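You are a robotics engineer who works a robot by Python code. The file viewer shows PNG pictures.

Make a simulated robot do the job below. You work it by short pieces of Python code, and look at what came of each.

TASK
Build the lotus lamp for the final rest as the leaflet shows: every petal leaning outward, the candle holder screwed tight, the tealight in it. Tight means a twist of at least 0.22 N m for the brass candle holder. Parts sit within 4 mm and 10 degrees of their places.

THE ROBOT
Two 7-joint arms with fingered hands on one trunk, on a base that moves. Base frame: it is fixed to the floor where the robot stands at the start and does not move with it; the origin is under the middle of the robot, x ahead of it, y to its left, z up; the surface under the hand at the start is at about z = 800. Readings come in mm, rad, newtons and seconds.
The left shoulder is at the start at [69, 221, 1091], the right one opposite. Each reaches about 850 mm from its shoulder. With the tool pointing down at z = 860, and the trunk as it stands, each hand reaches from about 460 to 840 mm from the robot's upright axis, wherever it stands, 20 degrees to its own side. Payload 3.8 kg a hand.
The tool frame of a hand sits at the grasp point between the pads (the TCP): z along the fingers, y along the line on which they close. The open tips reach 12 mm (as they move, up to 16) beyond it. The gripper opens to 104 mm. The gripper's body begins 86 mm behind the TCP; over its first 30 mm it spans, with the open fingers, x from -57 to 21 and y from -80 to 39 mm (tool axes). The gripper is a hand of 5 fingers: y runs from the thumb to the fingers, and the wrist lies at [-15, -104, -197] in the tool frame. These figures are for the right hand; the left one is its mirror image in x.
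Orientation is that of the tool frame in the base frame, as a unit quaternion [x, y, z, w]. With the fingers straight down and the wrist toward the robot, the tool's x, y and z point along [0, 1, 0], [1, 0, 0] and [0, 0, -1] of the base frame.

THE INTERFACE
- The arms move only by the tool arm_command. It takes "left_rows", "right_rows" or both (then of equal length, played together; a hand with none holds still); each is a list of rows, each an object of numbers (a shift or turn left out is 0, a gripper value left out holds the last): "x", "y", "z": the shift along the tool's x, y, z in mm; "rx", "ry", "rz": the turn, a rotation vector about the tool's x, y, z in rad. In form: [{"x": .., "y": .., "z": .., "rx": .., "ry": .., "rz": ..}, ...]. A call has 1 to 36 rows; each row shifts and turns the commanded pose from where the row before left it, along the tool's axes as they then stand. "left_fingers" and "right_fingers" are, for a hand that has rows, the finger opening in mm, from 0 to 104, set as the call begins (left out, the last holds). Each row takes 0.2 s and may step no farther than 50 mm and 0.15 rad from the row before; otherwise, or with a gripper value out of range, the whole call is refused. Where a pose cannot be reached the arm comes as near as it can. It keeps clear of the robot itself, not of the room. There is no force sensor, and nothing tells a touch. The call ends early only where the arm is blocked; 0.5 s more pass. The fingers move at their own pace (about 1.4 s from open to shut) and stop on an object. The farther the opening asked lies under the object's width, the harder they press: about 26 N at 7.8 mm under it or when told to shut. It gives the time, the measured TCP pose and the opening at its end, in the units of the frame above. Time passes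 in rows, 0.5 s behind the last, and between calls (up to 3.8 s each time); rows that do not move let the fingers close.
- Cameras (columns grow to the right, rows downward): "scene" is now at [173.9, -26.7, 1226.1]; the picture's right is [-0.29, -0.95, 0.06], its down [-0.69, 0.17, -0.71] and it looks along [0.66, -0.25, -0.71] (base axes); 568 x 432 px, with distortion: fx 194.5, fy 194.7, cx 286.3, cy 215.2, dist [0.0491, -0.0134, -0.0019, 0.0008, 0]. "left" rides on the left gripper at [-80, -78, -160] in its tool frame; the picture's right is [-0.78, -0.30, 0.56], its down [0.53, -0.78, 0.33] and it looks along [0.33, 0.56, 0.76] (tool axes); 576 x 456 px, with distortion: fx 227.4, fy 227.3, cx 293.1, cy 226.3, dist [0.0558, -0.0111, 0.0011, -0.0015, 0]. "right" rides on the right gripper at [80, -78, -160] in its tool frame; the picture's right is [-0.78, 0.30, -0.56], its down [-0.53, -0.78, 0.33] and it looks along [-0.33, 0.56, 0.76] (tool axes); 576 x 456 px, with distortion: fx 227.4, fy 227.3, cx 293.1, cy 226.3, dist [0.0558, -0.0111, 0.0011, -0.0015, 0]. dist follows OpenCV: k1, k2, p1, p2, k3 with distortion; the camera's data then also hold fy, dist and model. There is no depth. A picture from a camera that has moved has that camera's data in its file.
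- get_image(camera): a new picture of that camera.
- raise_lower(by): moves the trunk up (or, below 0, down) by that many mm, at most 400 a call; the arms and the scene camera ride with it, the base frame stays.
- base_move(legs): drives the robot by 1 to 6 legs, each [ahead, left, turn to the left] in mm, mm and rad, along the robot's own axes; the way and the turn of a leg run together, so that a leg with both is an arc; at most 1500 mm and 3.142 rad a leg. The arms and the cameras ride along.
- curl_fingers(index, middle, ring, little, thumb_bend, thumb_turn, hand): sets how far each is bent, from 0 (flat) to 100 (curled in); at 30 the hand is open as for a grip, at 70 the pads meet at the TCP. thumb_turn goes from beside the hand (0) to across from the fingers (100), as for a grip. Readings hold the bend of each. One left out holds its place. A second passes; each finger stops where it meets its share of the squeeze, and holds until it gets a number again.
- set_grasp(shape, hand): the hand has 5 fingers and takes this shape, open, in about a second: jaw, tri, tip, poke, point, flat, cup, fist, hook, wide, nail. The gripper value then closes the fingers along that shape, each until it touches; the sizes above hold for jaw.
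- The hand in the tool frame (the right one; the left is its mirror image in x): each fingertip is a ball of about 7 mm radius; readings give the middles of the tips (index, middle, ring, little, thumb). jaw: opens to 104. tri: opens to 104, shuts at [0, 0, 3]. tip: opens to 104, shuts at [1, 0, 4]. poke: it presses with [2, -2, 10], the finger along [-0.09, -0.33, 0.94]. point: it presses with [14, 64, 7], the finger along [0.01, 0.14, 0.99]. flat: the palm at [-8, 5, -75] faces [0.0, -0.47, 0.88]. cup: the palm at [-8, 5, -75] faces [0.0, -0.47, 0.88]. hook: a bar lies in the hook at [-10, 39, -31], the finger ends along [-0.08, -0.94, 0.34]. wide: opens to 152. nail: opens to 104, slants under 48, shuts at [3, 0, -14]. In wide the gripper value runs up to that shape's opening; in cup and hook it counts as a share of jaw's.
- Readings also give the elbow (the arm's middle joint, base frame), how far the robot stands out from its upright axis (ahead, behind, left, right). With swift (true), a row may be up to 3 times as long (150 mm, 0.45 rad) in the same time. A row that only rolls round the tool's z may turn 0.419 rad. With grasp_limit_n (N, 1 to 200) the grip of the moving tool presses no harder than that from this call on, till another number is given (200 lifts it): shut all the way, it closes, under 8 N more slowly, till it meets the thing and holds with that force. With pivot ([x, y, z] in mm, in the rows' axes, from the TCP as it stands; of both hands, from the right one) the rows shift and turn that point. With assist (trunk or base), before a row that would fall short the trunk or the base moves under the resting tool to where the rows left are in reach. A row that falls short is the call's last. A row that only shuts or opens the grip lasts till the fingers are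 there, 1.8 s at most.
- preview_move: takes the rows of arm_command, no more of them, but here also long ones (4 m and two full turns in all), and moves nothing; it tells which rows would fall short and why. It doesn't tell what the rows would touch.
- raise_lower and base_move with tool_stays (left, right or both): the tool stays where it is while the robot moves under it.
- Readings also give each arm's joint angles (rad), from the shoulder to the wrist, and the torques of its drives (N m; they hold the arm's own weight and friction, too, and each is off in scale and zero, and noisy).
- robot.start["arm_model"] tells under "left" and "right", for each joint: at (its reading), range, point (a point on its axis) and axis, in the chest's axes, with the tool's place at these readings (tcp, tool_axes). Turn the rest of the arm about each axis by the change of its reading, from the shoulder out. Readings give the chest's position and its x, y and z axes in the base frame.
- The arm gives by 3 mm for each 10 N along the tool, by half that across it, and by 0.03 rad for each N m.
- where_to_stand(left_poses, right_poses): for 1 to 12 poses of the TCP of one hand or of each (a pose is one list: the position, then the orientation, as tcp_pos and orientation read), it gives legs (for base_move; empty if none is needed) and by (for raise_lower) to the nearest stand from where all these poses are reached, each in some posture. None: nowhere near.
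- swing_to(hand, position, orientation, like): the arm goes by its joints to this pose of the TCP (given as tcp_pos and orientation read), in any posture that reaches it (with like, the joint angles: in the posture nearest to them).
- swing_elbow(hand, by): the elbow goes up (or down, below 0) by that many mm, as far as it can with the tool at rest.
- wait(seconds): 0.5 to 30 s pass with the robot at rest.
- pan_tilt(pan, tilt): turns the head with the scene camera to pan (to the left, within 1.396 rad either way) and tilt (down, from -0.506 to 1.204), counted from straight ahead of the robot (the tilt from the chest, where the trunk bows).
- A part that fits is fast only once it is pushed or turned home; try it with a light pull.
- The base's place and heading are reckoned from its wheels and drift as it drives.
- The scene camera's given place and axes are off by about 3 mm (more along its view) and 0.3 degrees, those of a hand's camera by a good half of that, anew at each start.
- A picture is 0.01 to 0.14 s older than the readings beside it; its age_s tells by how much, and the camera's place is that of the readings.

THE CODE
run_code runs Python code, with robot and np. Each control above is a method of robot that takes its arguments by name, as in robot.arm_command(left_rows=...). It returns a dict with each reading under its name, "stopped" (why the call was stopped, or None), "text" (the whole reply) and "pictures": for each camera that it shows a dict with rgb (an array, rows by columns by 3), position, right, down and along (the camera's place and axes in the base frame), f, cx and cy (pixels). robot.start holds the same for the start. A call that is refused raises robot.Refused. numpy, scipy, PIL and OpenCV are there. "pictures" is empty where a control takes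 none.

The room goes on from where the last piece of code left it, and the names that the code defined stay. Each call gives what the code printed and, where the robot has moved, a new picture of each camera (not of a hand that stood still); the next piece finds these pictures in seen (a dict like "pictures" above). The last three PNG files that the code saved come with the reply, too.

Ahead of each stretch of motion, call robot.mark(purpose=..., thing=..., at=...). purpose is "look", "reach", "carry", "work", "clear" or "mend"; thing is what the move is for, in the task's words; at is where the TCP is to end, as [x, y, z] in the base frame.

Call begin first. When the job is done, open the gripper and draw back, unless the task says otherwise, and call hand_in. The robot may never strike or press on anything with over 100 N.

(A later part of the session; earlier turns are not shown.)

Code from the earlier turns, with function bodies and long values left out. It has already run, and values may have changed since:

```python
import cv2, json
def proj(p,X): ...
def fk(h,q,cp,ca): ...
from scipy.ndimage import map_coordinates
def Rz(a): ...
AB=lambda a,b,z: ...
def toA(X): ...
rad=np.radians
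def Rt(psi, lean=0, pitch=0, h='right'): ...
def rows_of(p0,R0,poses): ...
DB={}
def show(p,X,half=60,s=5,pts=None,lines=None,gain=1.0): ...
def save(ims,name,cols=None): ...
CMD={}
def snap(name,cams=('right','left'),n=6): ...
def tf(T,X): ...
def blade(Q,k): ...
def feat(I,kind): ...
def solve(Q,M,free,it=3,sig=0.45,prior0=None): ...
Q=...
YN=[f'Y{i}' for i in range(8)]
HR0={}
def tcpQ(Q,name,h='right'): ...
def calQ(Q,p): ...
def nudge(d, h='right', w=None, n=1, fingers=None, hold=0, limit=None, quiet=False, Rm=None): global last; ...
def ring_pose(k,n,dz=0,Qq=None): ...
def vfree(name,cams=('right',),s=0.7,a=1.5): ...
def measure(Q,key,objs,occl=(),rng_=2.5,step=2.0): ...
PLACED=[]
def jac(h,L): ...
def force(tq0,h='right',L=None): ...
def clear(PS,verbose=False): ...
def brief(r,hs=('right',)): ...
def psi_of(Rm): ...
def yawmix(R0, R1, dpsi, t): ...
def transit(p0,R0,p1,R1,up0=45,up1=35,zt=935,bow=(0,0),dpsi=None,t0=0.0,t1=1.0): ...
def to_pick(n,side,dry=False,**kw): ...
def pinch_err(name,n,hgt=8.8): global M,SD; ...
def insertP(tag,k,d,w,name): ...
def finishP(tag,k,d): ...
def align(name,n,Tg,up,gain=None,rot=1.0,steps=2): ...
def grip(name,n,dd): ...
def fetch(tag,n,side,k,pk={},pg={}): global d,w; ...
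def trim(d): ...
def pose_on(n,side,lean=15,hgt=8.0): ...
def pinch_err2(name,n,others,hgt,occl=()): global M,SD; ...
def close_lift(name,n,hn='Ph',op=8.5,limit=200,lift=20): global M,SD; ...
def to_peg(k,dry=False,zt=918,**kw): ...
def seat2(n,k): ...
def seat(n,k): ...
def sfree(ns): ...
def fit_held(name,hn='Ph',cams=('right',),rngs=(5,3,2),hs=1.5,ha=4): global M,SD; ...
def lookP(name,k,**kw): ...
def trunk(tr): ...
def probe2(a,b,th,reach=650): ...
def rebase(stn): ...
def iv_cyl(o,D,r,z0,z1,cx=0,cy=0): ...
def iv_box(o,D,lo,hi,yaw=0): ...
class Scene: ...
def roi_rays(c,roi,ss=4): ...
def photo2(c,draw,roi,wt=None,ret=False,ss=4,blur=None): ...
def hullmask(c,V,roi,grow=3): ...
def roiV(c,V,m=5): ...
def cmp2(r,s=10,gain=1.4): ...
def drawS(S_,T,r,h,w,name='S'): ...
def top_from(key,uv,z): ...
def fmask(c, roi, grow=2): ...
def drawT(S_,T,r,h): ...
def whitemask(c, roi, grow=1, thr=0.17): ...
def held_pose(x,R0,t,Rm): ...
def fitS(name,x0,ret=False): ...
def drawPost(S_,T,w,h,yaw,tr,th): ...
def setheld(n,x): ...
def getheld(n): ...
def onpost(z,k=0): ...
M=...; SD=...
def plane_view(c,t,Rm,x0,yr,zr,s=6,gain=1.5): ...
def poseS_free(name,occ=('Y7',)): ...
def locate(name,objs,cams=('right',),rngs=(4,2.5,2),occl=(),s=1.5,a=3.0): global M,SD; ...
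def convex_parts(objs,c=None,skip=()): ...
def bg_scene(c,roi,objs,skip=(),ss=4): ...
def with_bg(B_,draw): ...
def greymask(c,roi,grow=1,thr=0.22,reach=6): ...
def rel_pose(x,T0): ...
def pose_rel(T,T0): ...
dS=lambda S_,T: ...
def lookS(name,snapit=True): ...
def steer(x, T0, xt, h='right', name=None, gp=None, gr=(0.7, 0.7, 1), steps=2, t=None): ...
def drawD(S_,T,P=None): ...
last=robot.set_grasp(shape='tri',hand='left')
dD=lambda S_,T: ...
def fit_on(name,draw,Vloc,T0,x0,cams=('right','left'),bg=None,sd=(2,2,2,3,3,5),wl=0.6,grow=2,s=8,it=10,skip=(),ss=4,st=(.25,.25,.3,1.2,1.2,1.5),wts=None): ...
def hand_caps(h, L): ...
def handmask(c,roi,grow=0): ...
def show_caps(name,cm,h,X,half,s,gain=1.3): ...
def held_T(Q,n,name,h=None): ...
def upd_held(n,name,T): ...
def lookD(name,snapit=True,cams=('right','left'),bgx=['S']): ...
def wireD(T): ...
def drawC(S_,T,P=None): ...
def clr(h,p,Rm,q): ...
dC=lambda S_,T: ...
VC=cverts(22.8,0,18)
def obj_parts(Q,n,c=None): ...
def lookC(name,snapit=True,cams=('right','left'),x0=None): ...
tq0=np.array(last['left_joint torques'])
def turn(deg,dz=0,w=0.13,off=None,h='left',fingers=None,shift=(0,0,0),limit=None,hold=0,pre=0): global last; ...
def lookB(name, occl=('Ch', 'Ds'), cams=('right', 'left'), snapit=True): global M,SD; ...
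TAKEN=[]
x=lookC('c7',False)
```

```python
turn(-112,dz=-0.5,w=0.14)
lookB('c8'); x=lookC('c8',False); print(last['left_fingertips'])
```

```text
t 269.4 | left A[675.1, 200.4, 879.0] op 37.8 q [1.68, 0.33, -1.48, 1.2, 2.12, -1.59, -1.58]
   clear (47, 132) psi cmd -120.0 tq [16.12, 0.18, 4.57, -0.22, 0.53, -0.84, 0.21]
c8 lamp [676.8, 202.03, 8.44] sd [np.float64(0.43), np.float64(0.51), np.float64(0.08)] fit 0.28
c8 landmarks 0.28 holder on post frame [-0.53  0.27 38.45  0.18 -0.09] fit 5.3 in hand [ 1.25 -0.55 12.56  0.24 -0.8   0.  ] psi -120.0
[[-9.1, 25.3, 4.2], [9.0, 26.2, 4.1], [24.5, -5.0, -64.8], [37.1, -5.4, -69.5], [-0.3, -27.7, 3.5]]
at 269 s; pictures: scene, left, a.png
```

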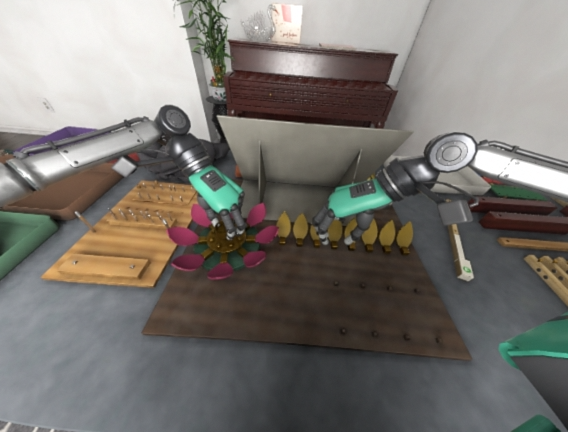

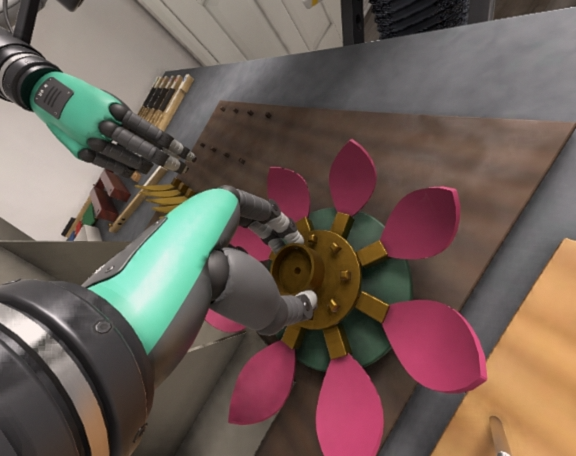

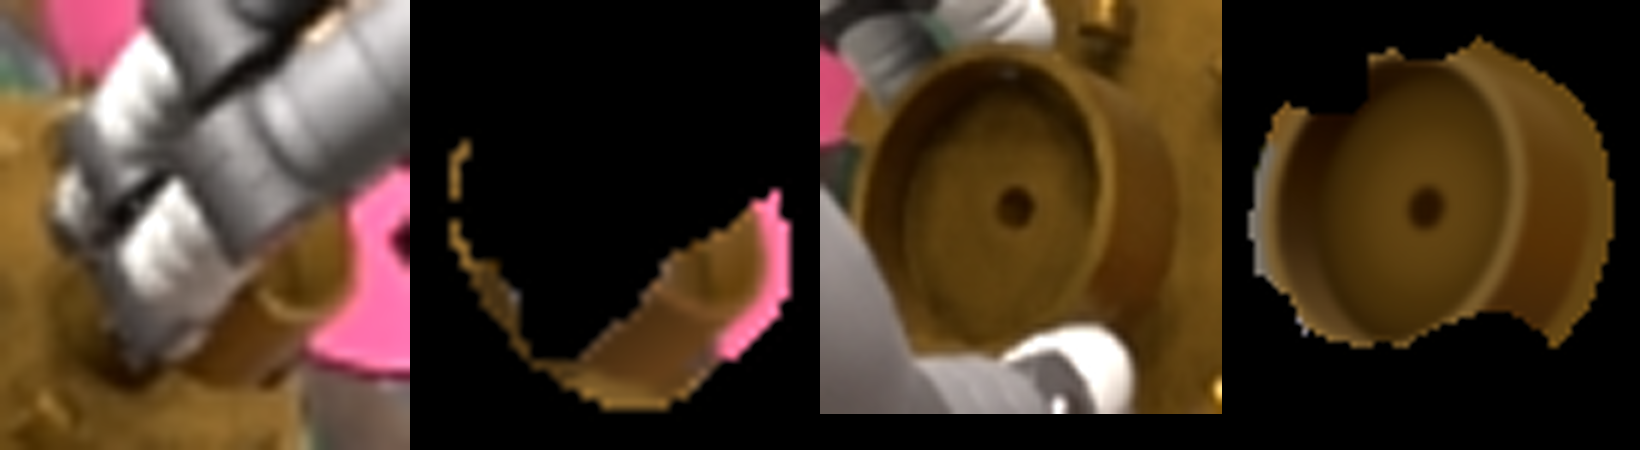

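```python
def floor_tex(name,n='Ch',cm='left',x=None):
    c=calQ(Q,DB[name,cm]); t,Rm=tcpQ(Q,name,'left'); T=held_T(Q,n,name) if x is None else rel_pose(x,onpost(0)); cen=tf(T,[0,0,7.8])
    g=np.arange(-18,18,0.15); X,Y=np.meshgrid(g,g); P=cen+np.stack([X,Y,0*X],-1)@Rm.T; uv=proj(c,P).astype(np.float32)
    I=cv2.remap(c['avg'].sum(-1),uv[...,0],uv[...,1],cv2.INTER_CUBIC); I=I/cv2.GaussianBlur(I,(0,0),22)-1
    return np.dstack([np.clip(128+I*1100,0,255).astype(np.uint8)]*3)
save([cv2.resize(floor_tex(n),None,fx=1.7,fy=1.7) for n in('c3','c6','c7','c8')],'a.png')
for n in('c5','c6','c7','c8'): print(n,toA(tcpQ(Q,n,'left')[0]).round(2),toA(DB[n,'left']['tcp'][0]).round(1))
print(toA(CMD['left'][0]).round(2),toA(CMD['left'][1][:,2]).round(4))
```

```text
c5 [677.07 202.51 885.79] [675.1 200.9 884.8]
c6 [677.05 202.57 880.83] [677.  202.8 881.1]
c7 [676.99 200.68 880.66] [676.5 201.3 880. ]
c8 [674.65 202.48 879.64] [675.1 200.4 879. ]
[674.8  201.5  876.31] [ 0.0136 -0.003  -0.9999]
at 269 s; pictures: a.png
```

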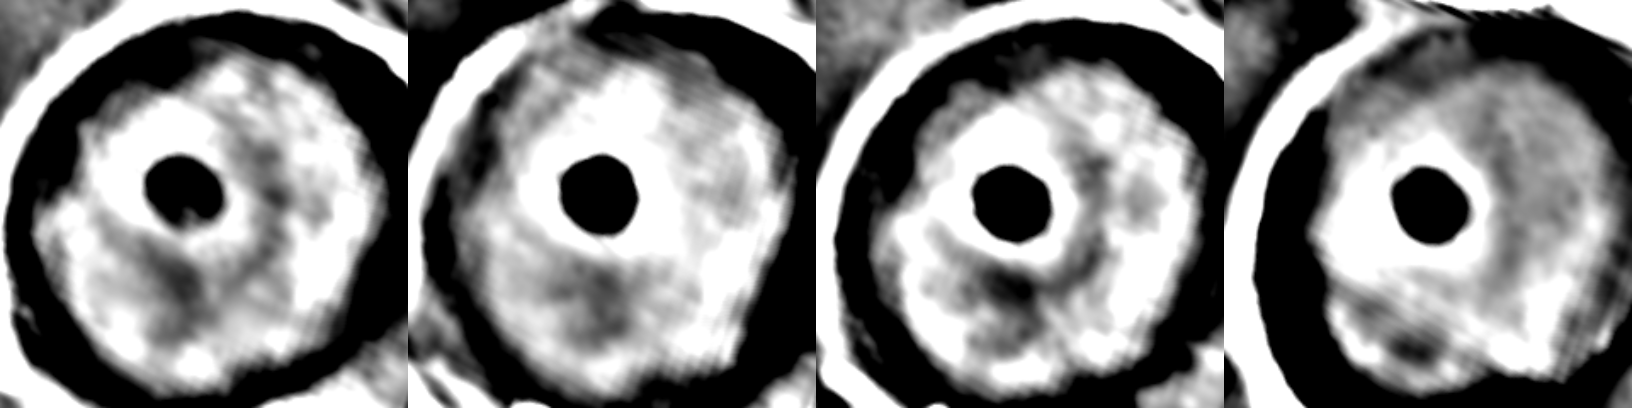

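```python
def rolls(deg,w):
    n=max(2,int(np.ceil(abs(rad(deg))/w+1))); sp=np.ones(n)
    if n>=4: sp[0]=sp[-1]=.5
    return np.cumsum(sp)/sp.sum()*deg
def play(ps,h='left',fingers=None,pre=0,limit=None,hold=0):
    global last
    p0,R0=CMD[h]; rows=rows_of(p0,R0,ps)
    for r in rows:
        for k in list(r):
            if abs(r[k])<1e-7: del r[k]
    B={h+'_rows':[{}]*pre+rows+[{}]*hold}; t=robot.preview_move(**B)['text']; cl=clear({h:ps})
    if 'every row is in reach' not in t or min(cl)<15: raise RuntimeError(t.split('\n')[0]+str(cl))
    if fingers is not None: B[h+'_fingers']=fingers
    if limit is not None: B['grasp_limit_n']=limit
    last=robot.arm_command(**B); CMD[h]=ps[-1]; brief(last,(h,))
    if last['stopped']: raise RuntimeError('stopped')
def wind_back(ps1,p,w=0.3):
    ps0=psi_of(CMD['left'][1]); play([(p,Rt(ps0,h='left'))]+[(p,Rt(ps0+a,h='left')) for a in rolls(ps1-ps0,w)],fingers=56,pre=1)
def stroke(deg,press=2.5,w=0.2,op=34):
    p,R0=CMD['left']; ps0=psi_of(R0); p=p-[0,0,press]; play(([(p,R0)] if press else [])+[(p,Rt(ps0+a,h='left')) for a in rolls(deg,w)],fingers=op,pre=1 if op is not None else 0); print('   tq',last['left_joint torques'],last['left_fingertips'][::4])
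robot.mark(purpose="work",thing="brass candle holder",at=AB(676.6,202,878).tolist())
wind_back(58,AB(676.6,202.0,880.0)); setheld('Ch',[0,0,13.3,0,0,0]); HR0['Ch']=CMD['left'][1].T@onpost(0)[1]
x=lookC('c9',x0=np.array([0,0,38.3,0,0,0.]))
```

```text
t 274.3 | left A[676.5, 201.9, 879.7] op 55.6 q [1.92, 0.27, -1.75, 1.79, 1.14, -1.76, 2.13]
c9 landmarks 0.27 holder on post frame [ 0.43 -1.17 38.88 -1.02 -1.15] fit 4.5 in hand [-0.1  -1.72 13.06 -0.03 -1.66  0.  ] psi 57.9
at 274 s; pictures: scene, left, a.png
```

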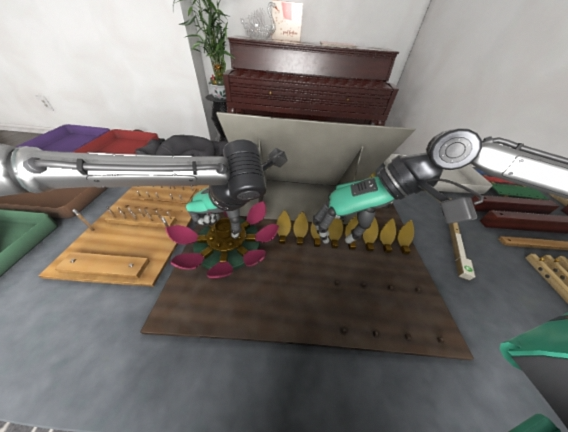

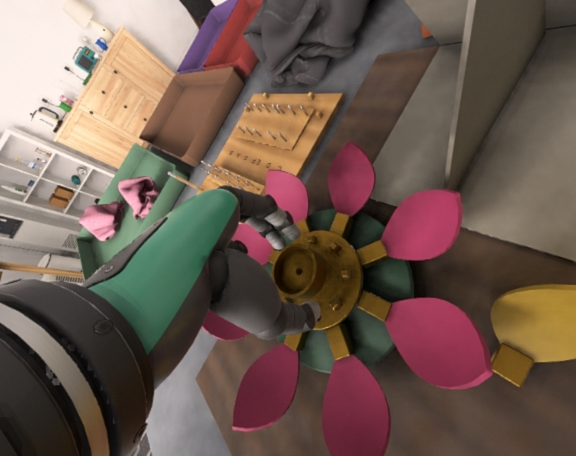

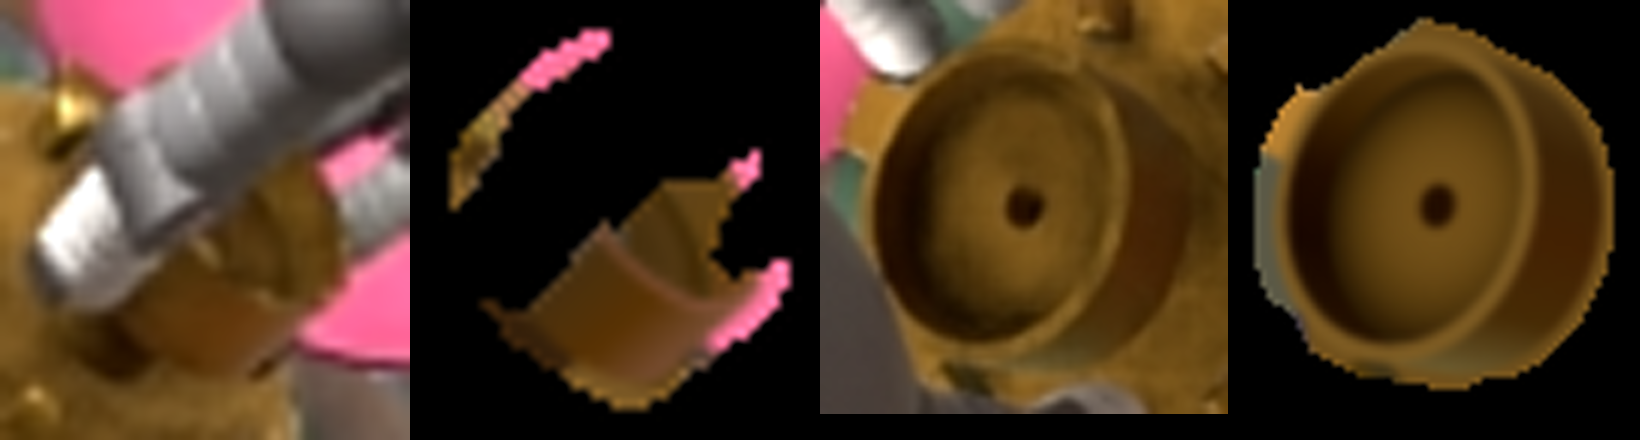

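```python
def heightC(name,z0=38.,cams=('left','right')):
    out=[]
    for cm in cams:
        x,e,ims=fit_on(name,dC,VC,onpost(0),[0,0,z0,0,0,0],cams=(cm,),bg=['B']+PLACED+['Ds'],sd=(.01,.01,3,.01,.01,.01),wl=1,st=(.01,.01,.3,.01,.01,.01),it=5); out.append((round(float(x[2]),2),round(e,1)))
    return out
def heightC(name,z0=38.,cams=('left','right')):
    out=[]; T0=onpost(0)
    for cm in cams:
        c=calQ(Q,DB[name,cm]); V=tf(onpost(z0),VC); roi=roiV(c,V); wt=hullmask(c,V,roi,2)*greymask(c,roi,2 if cm=='left' else 1)*handmask(c,roi); B_=bg_scene(c,roi,['B']+PLACED+['Ds'])
        zs=z0+np.arange(-2.5,2.6,.5); E=np.array([(photo2(c,with_bg(B_,lambda S_:dC(S_,onpost(z))),roi,wt)**2).sum() for z in zs]); k=int(np.clip(E.argmin(),2,len(zs)-3)); p=np.polyfit(zs[k-2:k+3],E[k-2:k+3],2); out.append(round(float(-p[1]/2/p[0]),2))
    return out
for n in('c6','c7','c8','c9'): print(n,heightC(n))
print(last['chest position'],DB['c8','left']['last']['chest position'])
```

```text
c6 [38.6, 38.54]
c7 [38.25, 38.43]
c8 [37.81, 38.6]
c9 [37.49, 38.31]
[235.3, -41.7, 1099.0] [233.8, -41.9, 1102.2]
at 274 s; pictures: none, as the robot has not moved
```

```python
stroke(-180); lookB('c10'); print(locate('c10',['B']+PLACED,('right','left'),occl=['Ch','Ds']),heightC('c10',37.5))
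save([show(calQ(Q,DB[n,'right']),tf(onpost(40),[0,0,0]),30,10,gain=1.3) for n in('c8','c10')]+[show(calQ(Q,DB[n,'left']),tf(onpost(40),[0,0,0]),50,6,gain=1.6) for n in('c8','c10')],'a.png',2)
```

```text
t 279.2 | left A[675.4, 201.7, 878.7] op 37.4 q [1.71, 0.3, -1.53, 1.15, 2.16, -1.61, -1.63]
   tq [17.51, 0.89, 5.86, -2.13, -0.25, -0.04, -0.02] [[-8.6, 26.3, 3.5], [0.7, -28.7, 3.5]]
c10 lamp [676.78, 201.63, 8.45] sd [np.float64(0.44), np.float64(0.51), np.float64(0.08)] fit 0.31
0.3054641169089922 [37.46, 37.78]
at 279 s; pictures: scene, left, a.png
```

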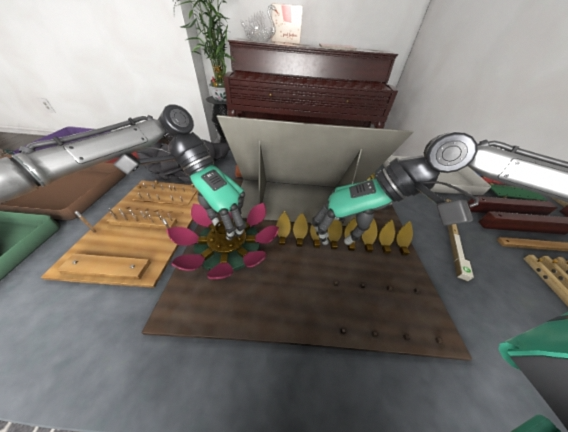

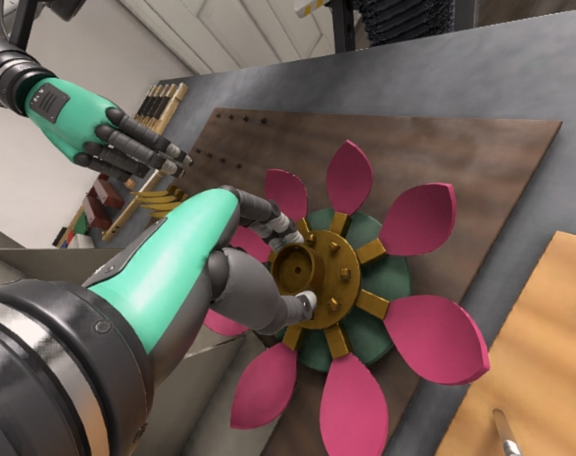

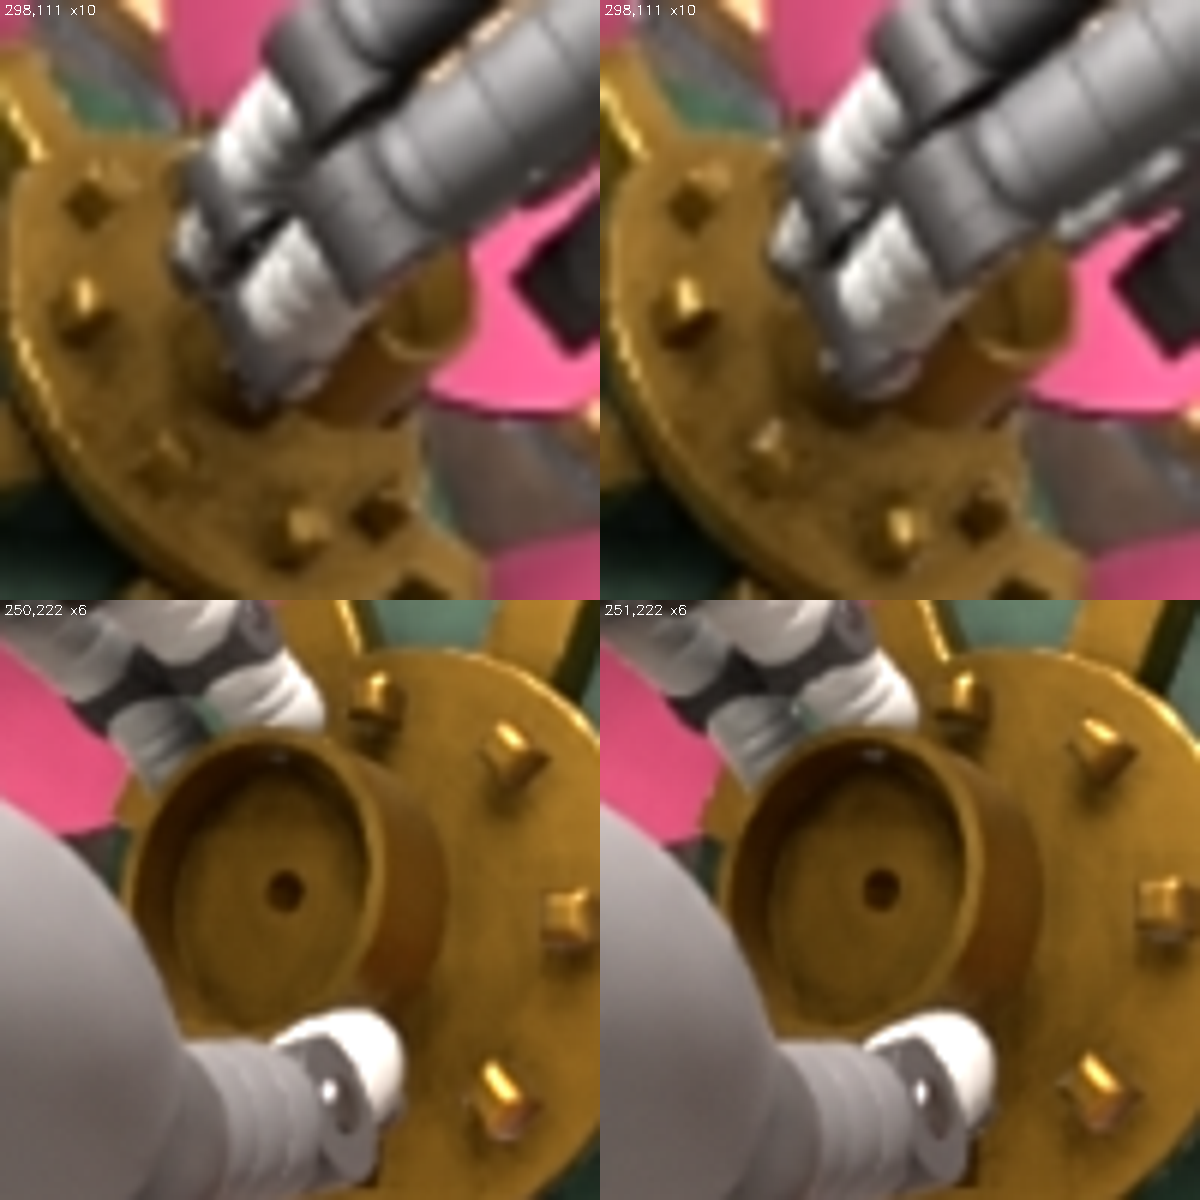

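```python
zC=37.6; HIST=[]
def half_turn(name,press=2.0,deg=-180,ps1=58):
    global zC
    y0=Q['B.yaw']; wind_back(ps1,AB(Q['B.a'],Q['B.b'],828.7+zC+13.0)); stroke(deg,press=press,w=0.22)
    lookB(name); locate(name,['B']+PLACED,('right','left'),occl=['Ch','Ds']); hs=heightC(name,zC-.5); HIST.append((name,hs,round(Q['B.yaw'],2))); print('   height',hs); zC=0.5*(zC+deg/360*1.05+np.mean(hs))
    if abs(Q['B.yaw']-y0)>2: raise RuntimeError('lamp turned')
for k in range(11,15):
    half_turn(f'c{k}'); 
print(zC)
save([show(calQ(Q,DB[n,'right']),tf(onpost(40),[0,0,0]),30,10,gain=1.3) for n in('c10','c14')]+[show(calQ(Q,DB[n,'left']),tf(onpost(40),[0,0,0]),50,6,gain=1.6) for n in('c10','c14')],'a.png',2)
```

```text
t 283.4 | left A[675.5, 201.8, 878.9] op 55.8 q [1.96, 0.26, -1.79, 1.78, 1.18, -1.72, 2.15]
t 288.1 | left A[676.8, 200.8, 877.7] op 37.3 q [1.73, 0.3, -1.57, 1.15, 2.19, -1.59, -1.65]
   tq [16.78, 0.33, 5.73, -0.67, 0.15, 0.17, 0.01] [[-9.5, 25.1, 3.8], [1.2, -26.3, 2.8]]
c11 lamp [676.55, 201.74, 8.47] sd [np.float64(0.44), np.float64(0.51), np.float64(0.08)] fit 0.29
   height [36.97, 37.04]
t 292.2 | left A[675.9, 203.0, 879.0] op 55.9 q [2.0, 0.26, -1.84, 1.79, 1.2, -1.68, 2.17]
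t 297.0 | left A[675.8, 202.2, 879.1] op 37.4 q [1.74, 0.3, -1.57, 1.16, 2.19, -1.59, -1.64]
   tq [17.55, 0.22, 5.43, -1.63, 0.2, -0.08, 0.0] [[-9.4, 26.2, 3.8], [0.0, -26.7, 2.6]]
c12 lamp [677.03, 201.87, 8.43] sd [np.float64(0.44), np.float64(0.51), np.float64(0.08)] fit 0.31
   height [36.6, 36.87]
t 301.2 | left A[677.5, 202.2, 878.2] op 56.9 q [2.05, 0.23, -1.89, 1.78, 1.24, -1.64, 2.18]
t 306.0 | left A[675.5, 203.2, 878.9] op 38.1 q [1.75, 0.3, -1.6, 1.15, 2.22, -1.58, -1.66]
   tq [17.07, 0.05, 6.14, -1.71, 0.19, 0.43, -0.12] [[-8.5, 24.5, 3.9], [0.6, -27.1, 3.9]]
c13 lamp [677.06, 202.04, 8.37] sd [np.float64(0.44), np.float64(0.51), np.float64(0.08)] fit 0.30
   height [36.01, 36.47]
t 310.1 | left A[677.9, 202.5, 877.7] op 55.6 q [2.12, 0.22, -1.94, 1.78, 1.3, -1.59, 2.2]
t 314.9 | left A[676.6, 202.0, 876.6] op 38.0 q [1.77, 0.3, -1.63, 1.15, 2.24, -1.57, -1.66]
   tq [17.78, 0.16, 6.88, -2.06, 0.28, 0.34, -0.07] [[-8.8, 24.5, 4.0], [0.3, -25.9, 2.7]]
c14 lamp [676.63, 201.94, 8.46] sd [np.float64(0.44), np.float64(0.51), np.float64(0.08)] fit 0.30
   height [35.38, 35.78]
35.6125
at 315 s; pictures: scene, a.png
```

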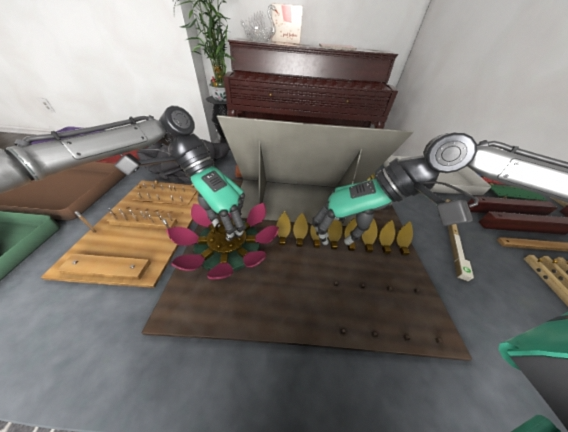

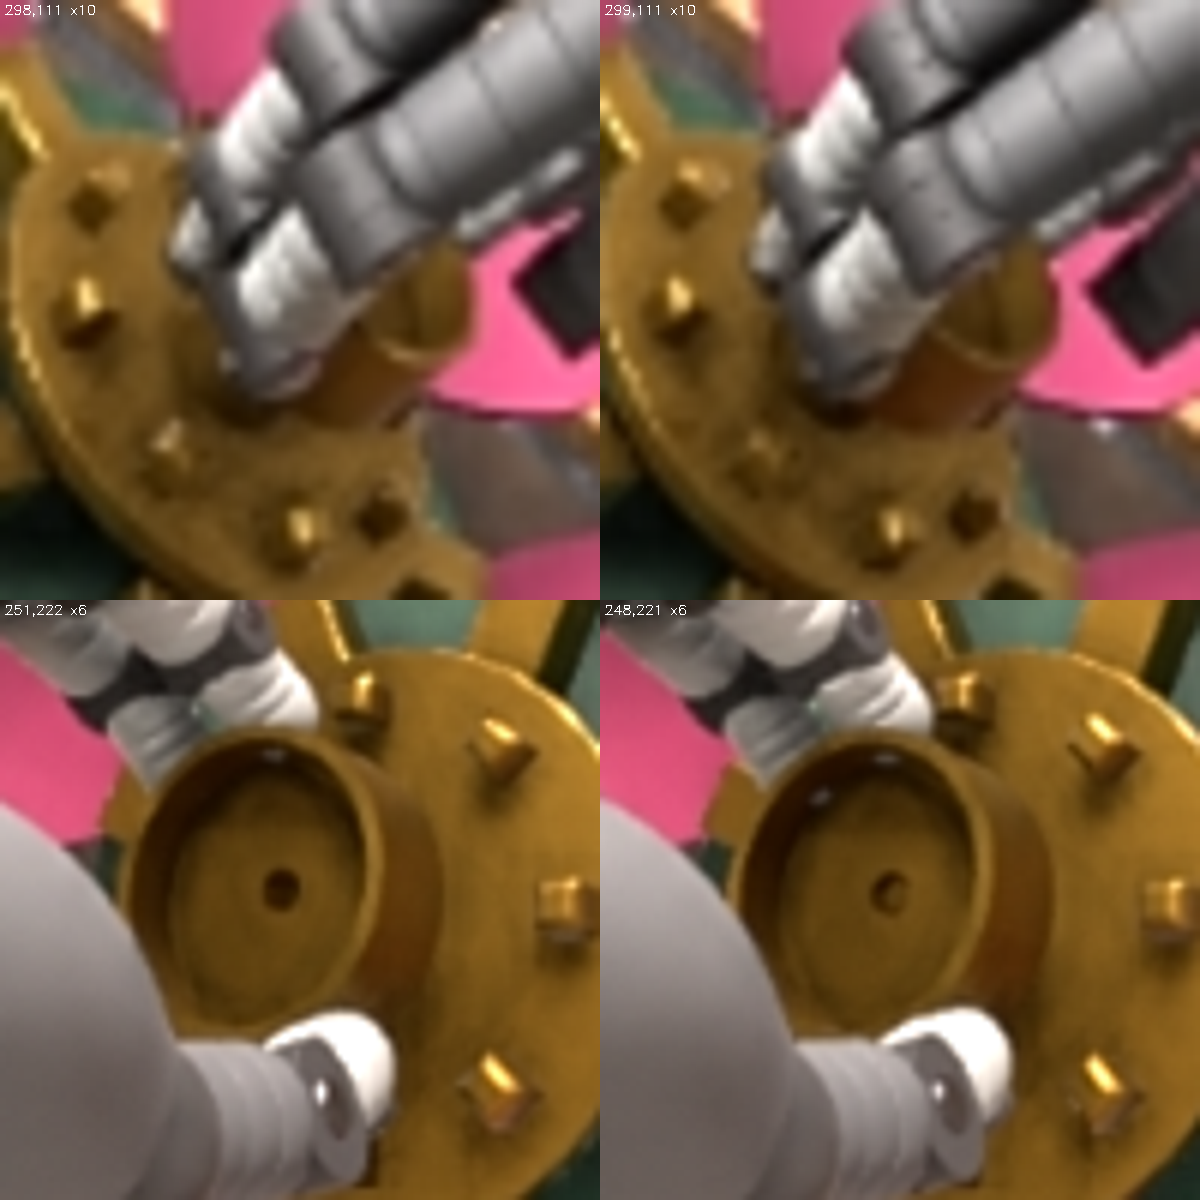

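```python
r=robot.get_image(camera='scene'); print(list(r.keys())); print(r['text'][:600])
J=jac('left',last); print(np.round(J[:,4:].T,3))
rs=[robot.preview_move(left_rows=[{}]) for i in range(3)]; print([q.get('left_joint torques') for q in rs])
print([(n,DB[n,'left']['last']['left_joint torques'][4:]) for n in('c5','c6','c7','c8','c9','c10','c11','c12','c13','c14')])
```

```text
['stopped', 'text', 'taken', 'pictures']
taken
[[-0.139 -0.142  0.103 -0.692  0.72   0.057]
 [ 0.147 -0.163 -0.021 -0.553 -0.579  0.599]
 [-0.032  0.02   0.009  0.463  0.385  0.799]]
[None, None, None]
[('c5', [-0.8, -0.46, 0.08]), ('c6', [-0.28, -0.44, 0.05]), ('c7', [0.04, 0.19, 0.09]), ('c8', [0.53, -0.84, 0.21]), ('c9', [-0.74, -0.41, 0.14]), ('c10', [-0.25, -0.04, -0.02]), ('c11', [0.15, 0.17, 0.01]), ('c12', [0.2, -0.08, 0.0]), ('c13', [0.19, 0.43, -0.12]), ('c14', [0.28, 0.34, -0.07])]
at 315 s; pictures: scene
```

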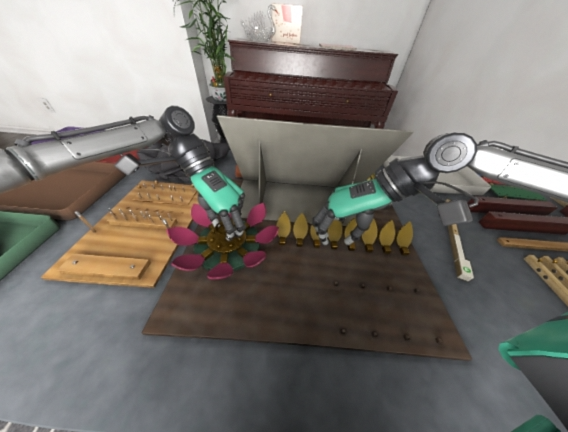

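```python
for k in range(15,17): half_turn(f'c{k}')
print(zC)
save([show(calQ(Q,DB[n,'right']),tf(onpost(40),[0,0,0]),30,10,gain=1.3) for n in('c16',)]+[show(calQ(Q,DB[n,'left']),tf(onpost(40),[0,0,0]),37,8,gain=1.8) for n in('c16',)],'a.png',2)
```

```text
t 319.0 | left A[676.3, 203.3, 877.7] op 55.4 q [2.1, 0.22, -1.94, 1.79, 1.29, -1.59, 2.2]
t 323.8 | left A[676.1, 202.0, 876.3] op 37.4 q [1.77, 0.3, -1.62, 1.16, 2.23, -1.57, -1.66]
   tq [17.15, 1.72, 5.32, -2.49, -0.35, -0.54, 0.02] [[-9.3, 26.0, 4.5], [0.5, -27.9, 3.7]]
c15 lamp [676.8, 202.22, 8.42] sd [np.float64(0.44), np.float64(0.51), np.float64(0.08)] fit 0.32
   height [35.07, 35.33]
t 327.9 | left A[677.3, 201.8, 876.9] op 56.0 q [2.1, 0.22, -1.94, 1.78, 1.29, -1.59, 2.2]
t 332.8 | left A[675.9, 201.0, 877.0] op 37.3 q [1.78, 0.3, -1.64, 1.16, 2.25, -1.56, -1.67]
   tq [17.11, 1.04, 5.67, -2.4, -0.31, 0.12, -0.04] [[-8.8, 25.4, 3.9], [1.1, -26.9, 3.0]]
c16 lamp [676.74, 202.31, 8.43] sd [np.float64(0.44), np.float64(0.5), np.float64(0.08)] fit 0.30
   height [34.5, 34.32]
34.514375
at 333 s; pictures: scene, a.png
```

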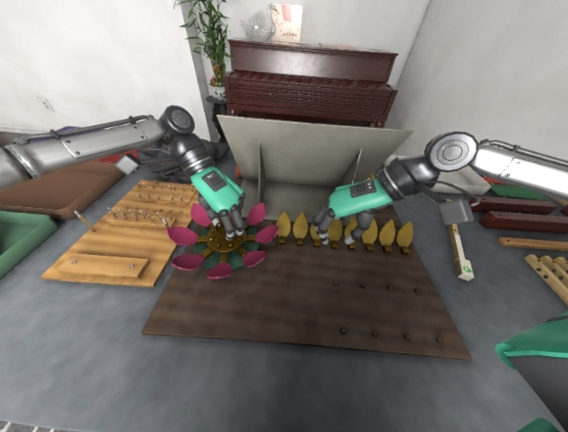

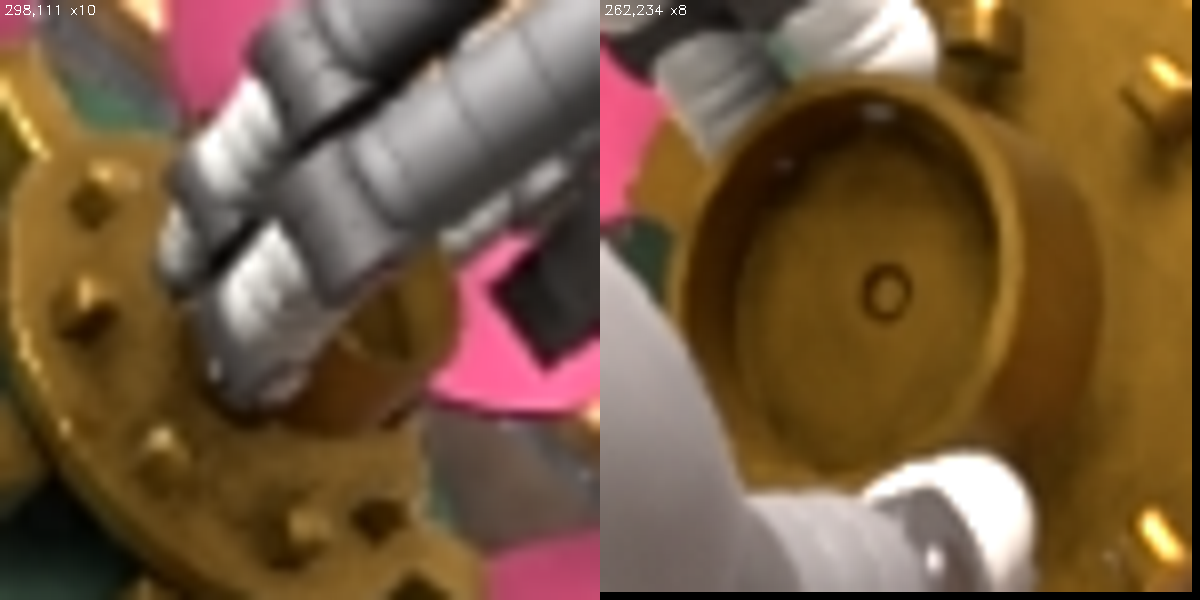

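```python
def yaw_scan(name,cams=('right','left')):
    # lamp yaw (mod 45) from how pink the picture is where the model puts the blades
    sc=[]; ds=np.arange(-40,5,1.); V=blade(Q,'P.'); mid=(V[42:63]+V[63:][::-1])/2; pts=np.vstack([mid[4:18]+(V[42:63]-mid)[4:18]*u for u in(-.85,-.4,0,.4,.85)]); out=np.vstack([mid[4:18]+(V[42:63]-mid)[4:18]*u for u in(-1.25,1.25)])
    for d in ds:
        Q2=dict(Q); Q2['B.yaw']+=d; s=0
        for cm in cams:
            c=calQ(Q,DB[name,cm]); F=np.clip(feat(c['avg'],'pink'),0,1)
            for P,sg in((pts,1),(out,-1)):
                uv=proj(c,np.vstack([tf(ring_pose(k,'Ph',0,Q2),P) for k in range(8)])); s+=sg*map_coordinates(F,[uv[:,1],uv[:,0]],order=1,cval=0).mean()
        sc.append(s)
    return ds[int(np.argmax(sc))]
def check_turn(name):
    y0=Q['B.yaw']; snap(name); d=yaw_scan(name); Q['B.yaw']+=d; lookB(name,snapit=False); d=Q['B.yaw']-y0; print('   lamp turned %.1f'%d,'tq7',last['left_joint torques'][6]); return d
def creep(tag,ps1=58,press=3.5,n=5,step=36):
    wind_back(ps1,AB(Q['B.a'],Q['B.b'],828.7+zC+13.0))
    for i in range(n):
        stroke(-step,press=press if i==0 else 0,w=0.2,op=34 if i==0 else None); nm=f'{tag}_{i}'; d=check_turn(nm)
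        if abs(d)>1.5 or last['left_joint torques'][6]<-0.28: print('SEATED?'); return nm,True
    return nm,False
nm,done=creep('c17'); locate(nm,['B']+PLACED,('right','left'),occl=['Ch','Ds']); print(heightC(nm,34))
save([show(calQ(Q,DB[nm,'right']),tf(onpost(40),[0,0,0]),30,10,gain=1.3),show(calQ(Q,DB[nm,'left']),tf(onpost(40),[0,0,0]),37,8,gain=1.8)],'a.png',2)
```

```text
t 337.0 | left A[676.8, 203.1, 877.6] op 55.6 q [2.11, 0.22, -1.94, 1.79, 1.29, -1.59, 2.2]
t 339.4 | left A[677.2, 202.2, 876.0] op 38.0 q [2.13, 0.43, -1.98, 1.99, 1.09, -1.23, 1.71]
   tq [12.33, 0.93, 4.24, -2.52, -0.35, -0.55, -0.12] [[-8.6, 24.4, 3.8], [-1.7, -27.3, 3.3]]
c17_0 lamp [676.73, 202.79, 8.45] sd [np.float64(0.26), np.float64(0.12), np.float64(0.08)] fit 0.28
   lamp turned 0.0 tq7 -0.12
t 340.8 | left A[677.3, 201.9, 875.8] op 37.8 q [2.15, 0.61, -2.02, 2.0, 1.2, -0.8, 1.0]
   tq [12.46, 0.57, 5.17, -2.56, -0.31, -0.16, -0.18] [[-8.6, 24.4, 3.8], [-1.7, -27.3, 3.3]]
c17_1 lamp [677.01, 202.6, 8.49] sd [np.float64(0.29), np.float64(0.15), np.float64(0.07)] fit 0.25
   lamp turned 0.0 tq7 -0.18
t 342.1 | left A[678.0, 204.1, 875.7] op 37.8 q [2.0, 0.66, -1.89, 1.81, 1.81, -0.71, -0.19]
   tq [13.3, -1.24, 6.34, -0.17, 0.6, -0.41, -0.05] [[-8.6, 27.8, 4.6], [0.6, -27.0, 3.4]]
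c17_2 lamp [677.0, 202.51, 8.36] sd [np.float64(0.34), np.float64(0.23), np.float64(0.07)] fit 0.27
   lamp turned -0.1 tq7 -0.05
t 343.5 | left A[680.2, 201.8, 873.8] op 36.3 q [1.79, 0.54, -1.67, 1.49, 2.15, -1.11, -1.07]
   tq [15.49, 1.1, 6.08, -1.29, 0.6, -1.37, 0.13] [[-7.6, 27.5, 4.4], [3.6, -25.3, 2.1]]
c17_3 lamp [674.2, 201.83, 6.64] sd [np.float64(0.37), np.float64(0.37), np.float64(0.07)] fit 0.28
   lamp turned -1.7 tq7 0.13
SEATED?
[34.05, 34.4]
at 343 s; pictures: scene, left, a.png
```

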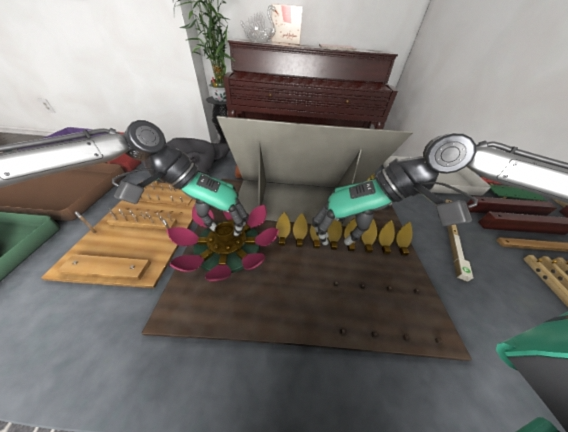

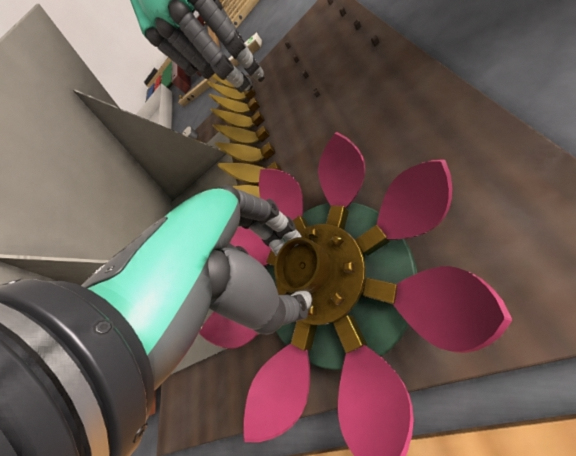

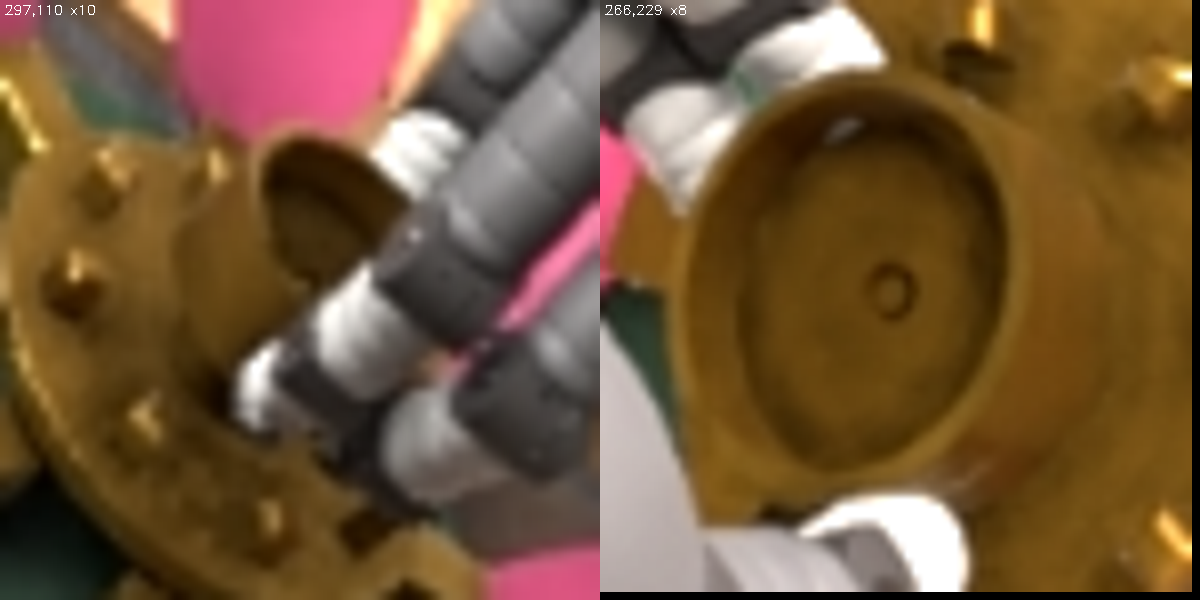

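```python
def gcols(h,L):
    # gravity torque columns: point masses on upper arm, forearm and hand
    q=np.array(L[h+'_joint angles']); cp_=np.array(L['chest position']); ca_=L['chest axes']
    def U(q):
        p,Rm,pts=fk(h,q,cp_,ca_); return np.r_[pts[3][2],pts[5][2],Rm[2]*100]/1000
    return np.stack([(U(q+1e-4*np.eye(7)[i])-U(q))/1e-4 for i in range(7)])
free=[k[0] for k in DB if k[1]=='left' and 'last' in DB[k] and (k[0] in('s1_high','s1_low','p1_pre','p1_h','p5_h','s2_0','sp0','sq8','d1','d2','c1','c2','c9','c3','c4','c5','d3','d4','d5'))]
A_=[];b_=[]; sg=np.array([1,1,1,.8,.3,.3,.08])
for n in free:
    L=DB[n,'left']['last']; A_.append(np.c_[gcols('left',L),np.eye(7)]/sg[:,None]); b_.append(np.array(L['left_joint torques'])/sg)
A_=np.vstack(A_);b_=np.concatenate(b_); A_=np.vstack([A_,np.c_[np.zeros((7,5)),np.diag(1/sg)]]); b_=np.r_[b_,np.zeros(7)]
gm=np.linalg.lstsq(A_,b_,rcond=None)[0]; res=(A_@gm-b_)[:-7].reshape(-1,7)*sg; print(gm.round(2),'res',res.std(0).round(2),len(free))
sg=np.maximum(res.std(0),.05)
def wrench(L,h='left'):
    dt=np.array(L[h+'_joint torques'])-np.c_[gcols(h,L),np.eye(7)]@gm; J=jac(h,L).T/sg[:,None]; P=np.diag([1/20,1/20,1/20,1/.1,1/.1,1/1.])
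    Hs=J.T@J+P@P; w=np.linalg.solve(Hs,J.T@(dt/sg)); return np.r_[toA(w[:3]).round(1),toA(w[3:]).round(2)],np.sqrt(np.diag(np.linalg.inv(Hs))).round(2)
for n in('c6','c7','c8','c9','c10','c11','c12','c13','c14','c15','c16','c17_0','c17_1','c17_2','c17_3'): print(n,*wrench(DB[n,'left']['last']))
t,Rm=tcpQ(Q,'c17_3','left'); print('holder axis in tool',(Rm.T@(onpost(34.1)[0]-t)).round(1),toA(t),toA(CMD['left'][0]))
```

```text
[24.61 20.97 -0.45  8.5   4.27  0.83  0.13 -0.58 -1.03 -0.05 -0.03  0.09] res [0.67 0.47 0.52 0.24 0.07 0.14 0.04] 16
c6 [-0.7   0.3  -3.2  -0.02  0.05  0.02] [0.59 0.66 1.04 0.1  0.09 0.08]
c7 [-1.   -0.8  -6.1  -0.02  0.01 -0.01] [0.7  0.79 1.16 0.09 0.09 0.08]
c8 [-3.4   1.2  -4.1  -0.01  0.02 -0.02] [0.64 0.61 0.91 0.09 0.09 0.08]
c9 [ 0.6  -0.1  -1.5   0.03  0.01  0.04] [0.61 0.66 1.08 0.1  0.09 0.08]
c10 [ 2.7   3.   -3.   -0.    0.04 -0.07] [0.65 0.6  0.91 0.09 0.1  0.08]
c11 [ 0.9  -0.1  -4.7   0.05 -0.04 -0.05] [0.64 0.6  0.9  0.09 0.1  0.08]
c12 [ 1.3   1.3  -3.   -0.01  0.03 -0.08] [0.64 0.6  0.9  0.09 0.1  0.08]
c13 [ 3.1   0.   -3.6  -0.03  0.02 -0.11] [0.64 0.6  0.89 0.09 0.1  0.08]
c14 [ 3.2   0.5  -1.7  -0.01  0.02 -0.08] [0.63 0.6  0.89 0.09 0.1  0.08]
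c15 [ 0.8   4.4  -3.1  -0.01  0.03 -0.11] [0.63 0.6  0.89 0.09 0.1  0.08]
c16 [ 2.7   2.4  -4.1   0.02  0.01 -0.07] [0.63 0.6  0.89 0.09 0.1  0.08]
c17_0 [-0.4   2.2  -6.1   0.01  0.   -0.12] [0.74 0.69 1.23 0.1  0.09 0.08]
c17_1 [-0.9   2.2  -4.6  -0.04  0.04 -0.23] [0.77 0.86 1.27 0.09 0.09 0.08]
c17_2 [-5.1   0.   -2.5  -0.01  0.05 -0.32] [0.66 0.84 1.08 0.09 0.09 0.09]
c17_3 [-5.5   4.3  -0.5  -0.07  0.08 -0.18] [0.58 0.7  0.9  0.09 0.09 0.08]
holder axis in tool [-4.8  0.8 11.6] [678.77759825 202.95522474 874.3740961 ] [676.72993578 202.30460541 872.714375  ]
at 343 s; pictures: none, as the robot has not moved
```

```python
zC=34.1; wind_back(-62,AB(Q['B.a']-0.5,Q['B.b']-0.3,828.7+zC+12.6),w=0.2)
lookB('c18'); locate('c18',['B']+PLACED,('right','left'),occl=['Ch','Ds']); t,Rm=tcpQ(Q,'c18','left'); print('holder axis in tool',(Rm.T@(onpost(34.1)[0]-t)).round(1),heightC('c18',34),wrench(last)[0],last['left_fingertips'])
save([show(calQ(Q,DB['c18','right']),tf(onpost(40),[0,0,0]),30,10,gain=1.3),show(calQ(Q,DB['c18','left']),tf(onpost(40),[0,0,0]),50,6,gain=1.8)],'a.png',2)
```

```text
t 345.9 | left A[674.0, 201.2, 875.3] op 55.5 q [1.92, 0.65, -1.81, 1.72, 2.0, -0.82, -0.55]
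c18 lamp [674.03, 201.74, 6.77] sd [np.float64(0.35), np.float64(0.28), np.float64(0.07)] fit 0.28
holder axis in tool [ 0.5  0.8 13.1] [34.36, 34.73] [-0.1   0.1  -0.7   0.   -0.01 -0.02] [[-8.7, 35.4, 4.2], [7.6, 34.7, 3.3], [25.5, -7.1, -56.3], [36.0, -7.8, -62.0], [0.5, -36.3, 3.0]]
at 346 s; pictures: scene, left, a.png
```

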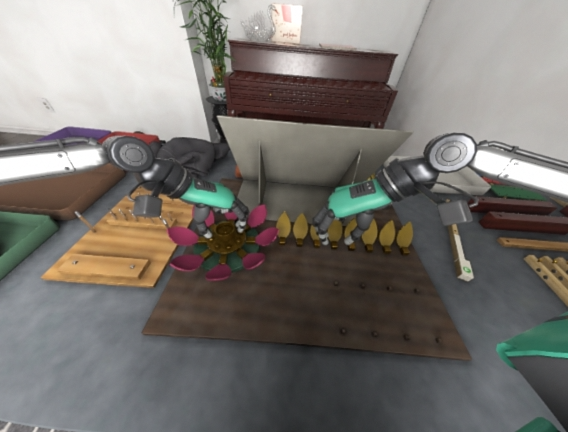

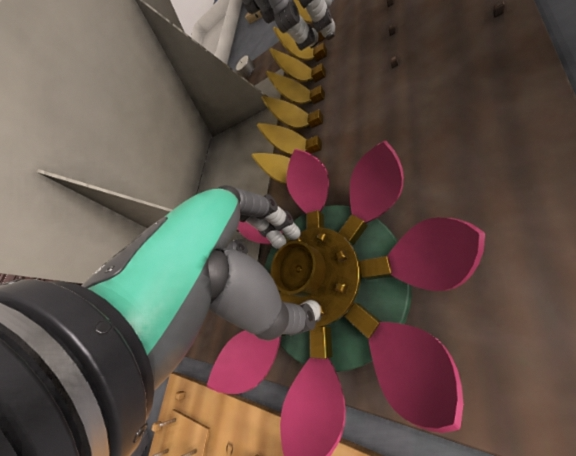

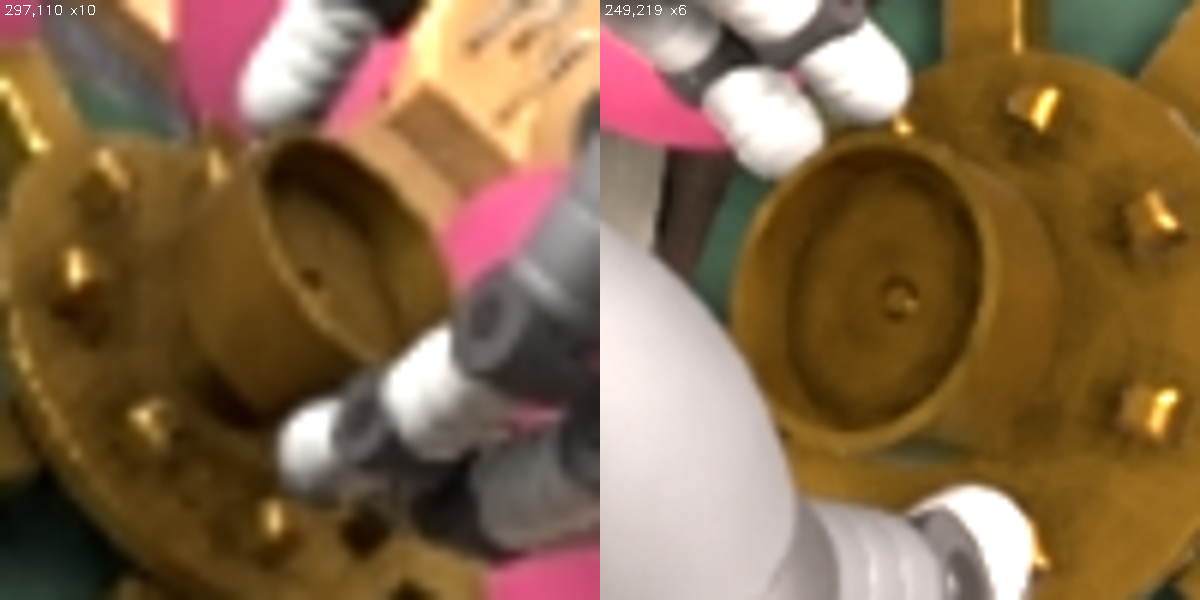

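```python
nudge([0,0,0],h='left',fingers=20,limit=200); print(wrench(last)[0],last['left_fingertips'])
stroke(-20,press=4.0,w=0.07,op=None); print(wrench(last)[0],last['left_fingertips'])
check_turn('c19'); t,Rm=tcpQ(Q,'c19','left'); print('holder axis in tool',(Rm.T@(onpost(34.1)[0]-t)).round(1))
save([show(calQ(Q,DB['c19','right']),tf(onpost(40),[0,0,0]),30,10,gain=1.3),show(calQ(Q,DB['c19','left']),tf(onpost(40),[0,0,0]),50,6,gain=1.8)],'a.png',2)
```

```text
t 347.2 | left A[674.0, 201.0, 875.6] op 34.0 q [1.92, 0.65, -1.81, 1.72, 2.0, -0.82, -0.56]
[ 0.4   1.4  -1.1   0.02  0.04  0.05] [[-9.1, 26.1, 4.6], [8.9, 26.4, 4.0], [24.9, -7.6, -60.8], [35.9, -7.3, -67.3], [0.2, -25.7, 2.7]]
t 349.1 | left A[674.9, 201.1, 875.4] op 34.4 q [1.82, 0.58, -1.69, 1.56, 2.13, -1.05, -0.97]
   tq [13.09, -0.87, 5.15, -0.89, 0.23, -0.73, -0.31] [[-8.5, 25.3, 4.1], [-4.8, -26.1, 2.9]]
[-1.8   0.8  -6.1  -0.06  0.08 -0.57] [[-8.5, 25.3, 4.1], [9.9, 25.2, 4.5], [25.6, -4.2, -65.2], [36.6, -5.6, -71.7], [-4.8, -26.1, 2.9]]
c19 lamp [674.26, 201.55, 6.67] sd [np.float64(0.37), np.float64(0.36), np.float64(0.07)] fit 0.30
   lamp turned -0.1 tq7 -0.31
holder axis in tool [-0.3  0.7 12.6]
at 349 s; pictures: scene, left, a.png
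```

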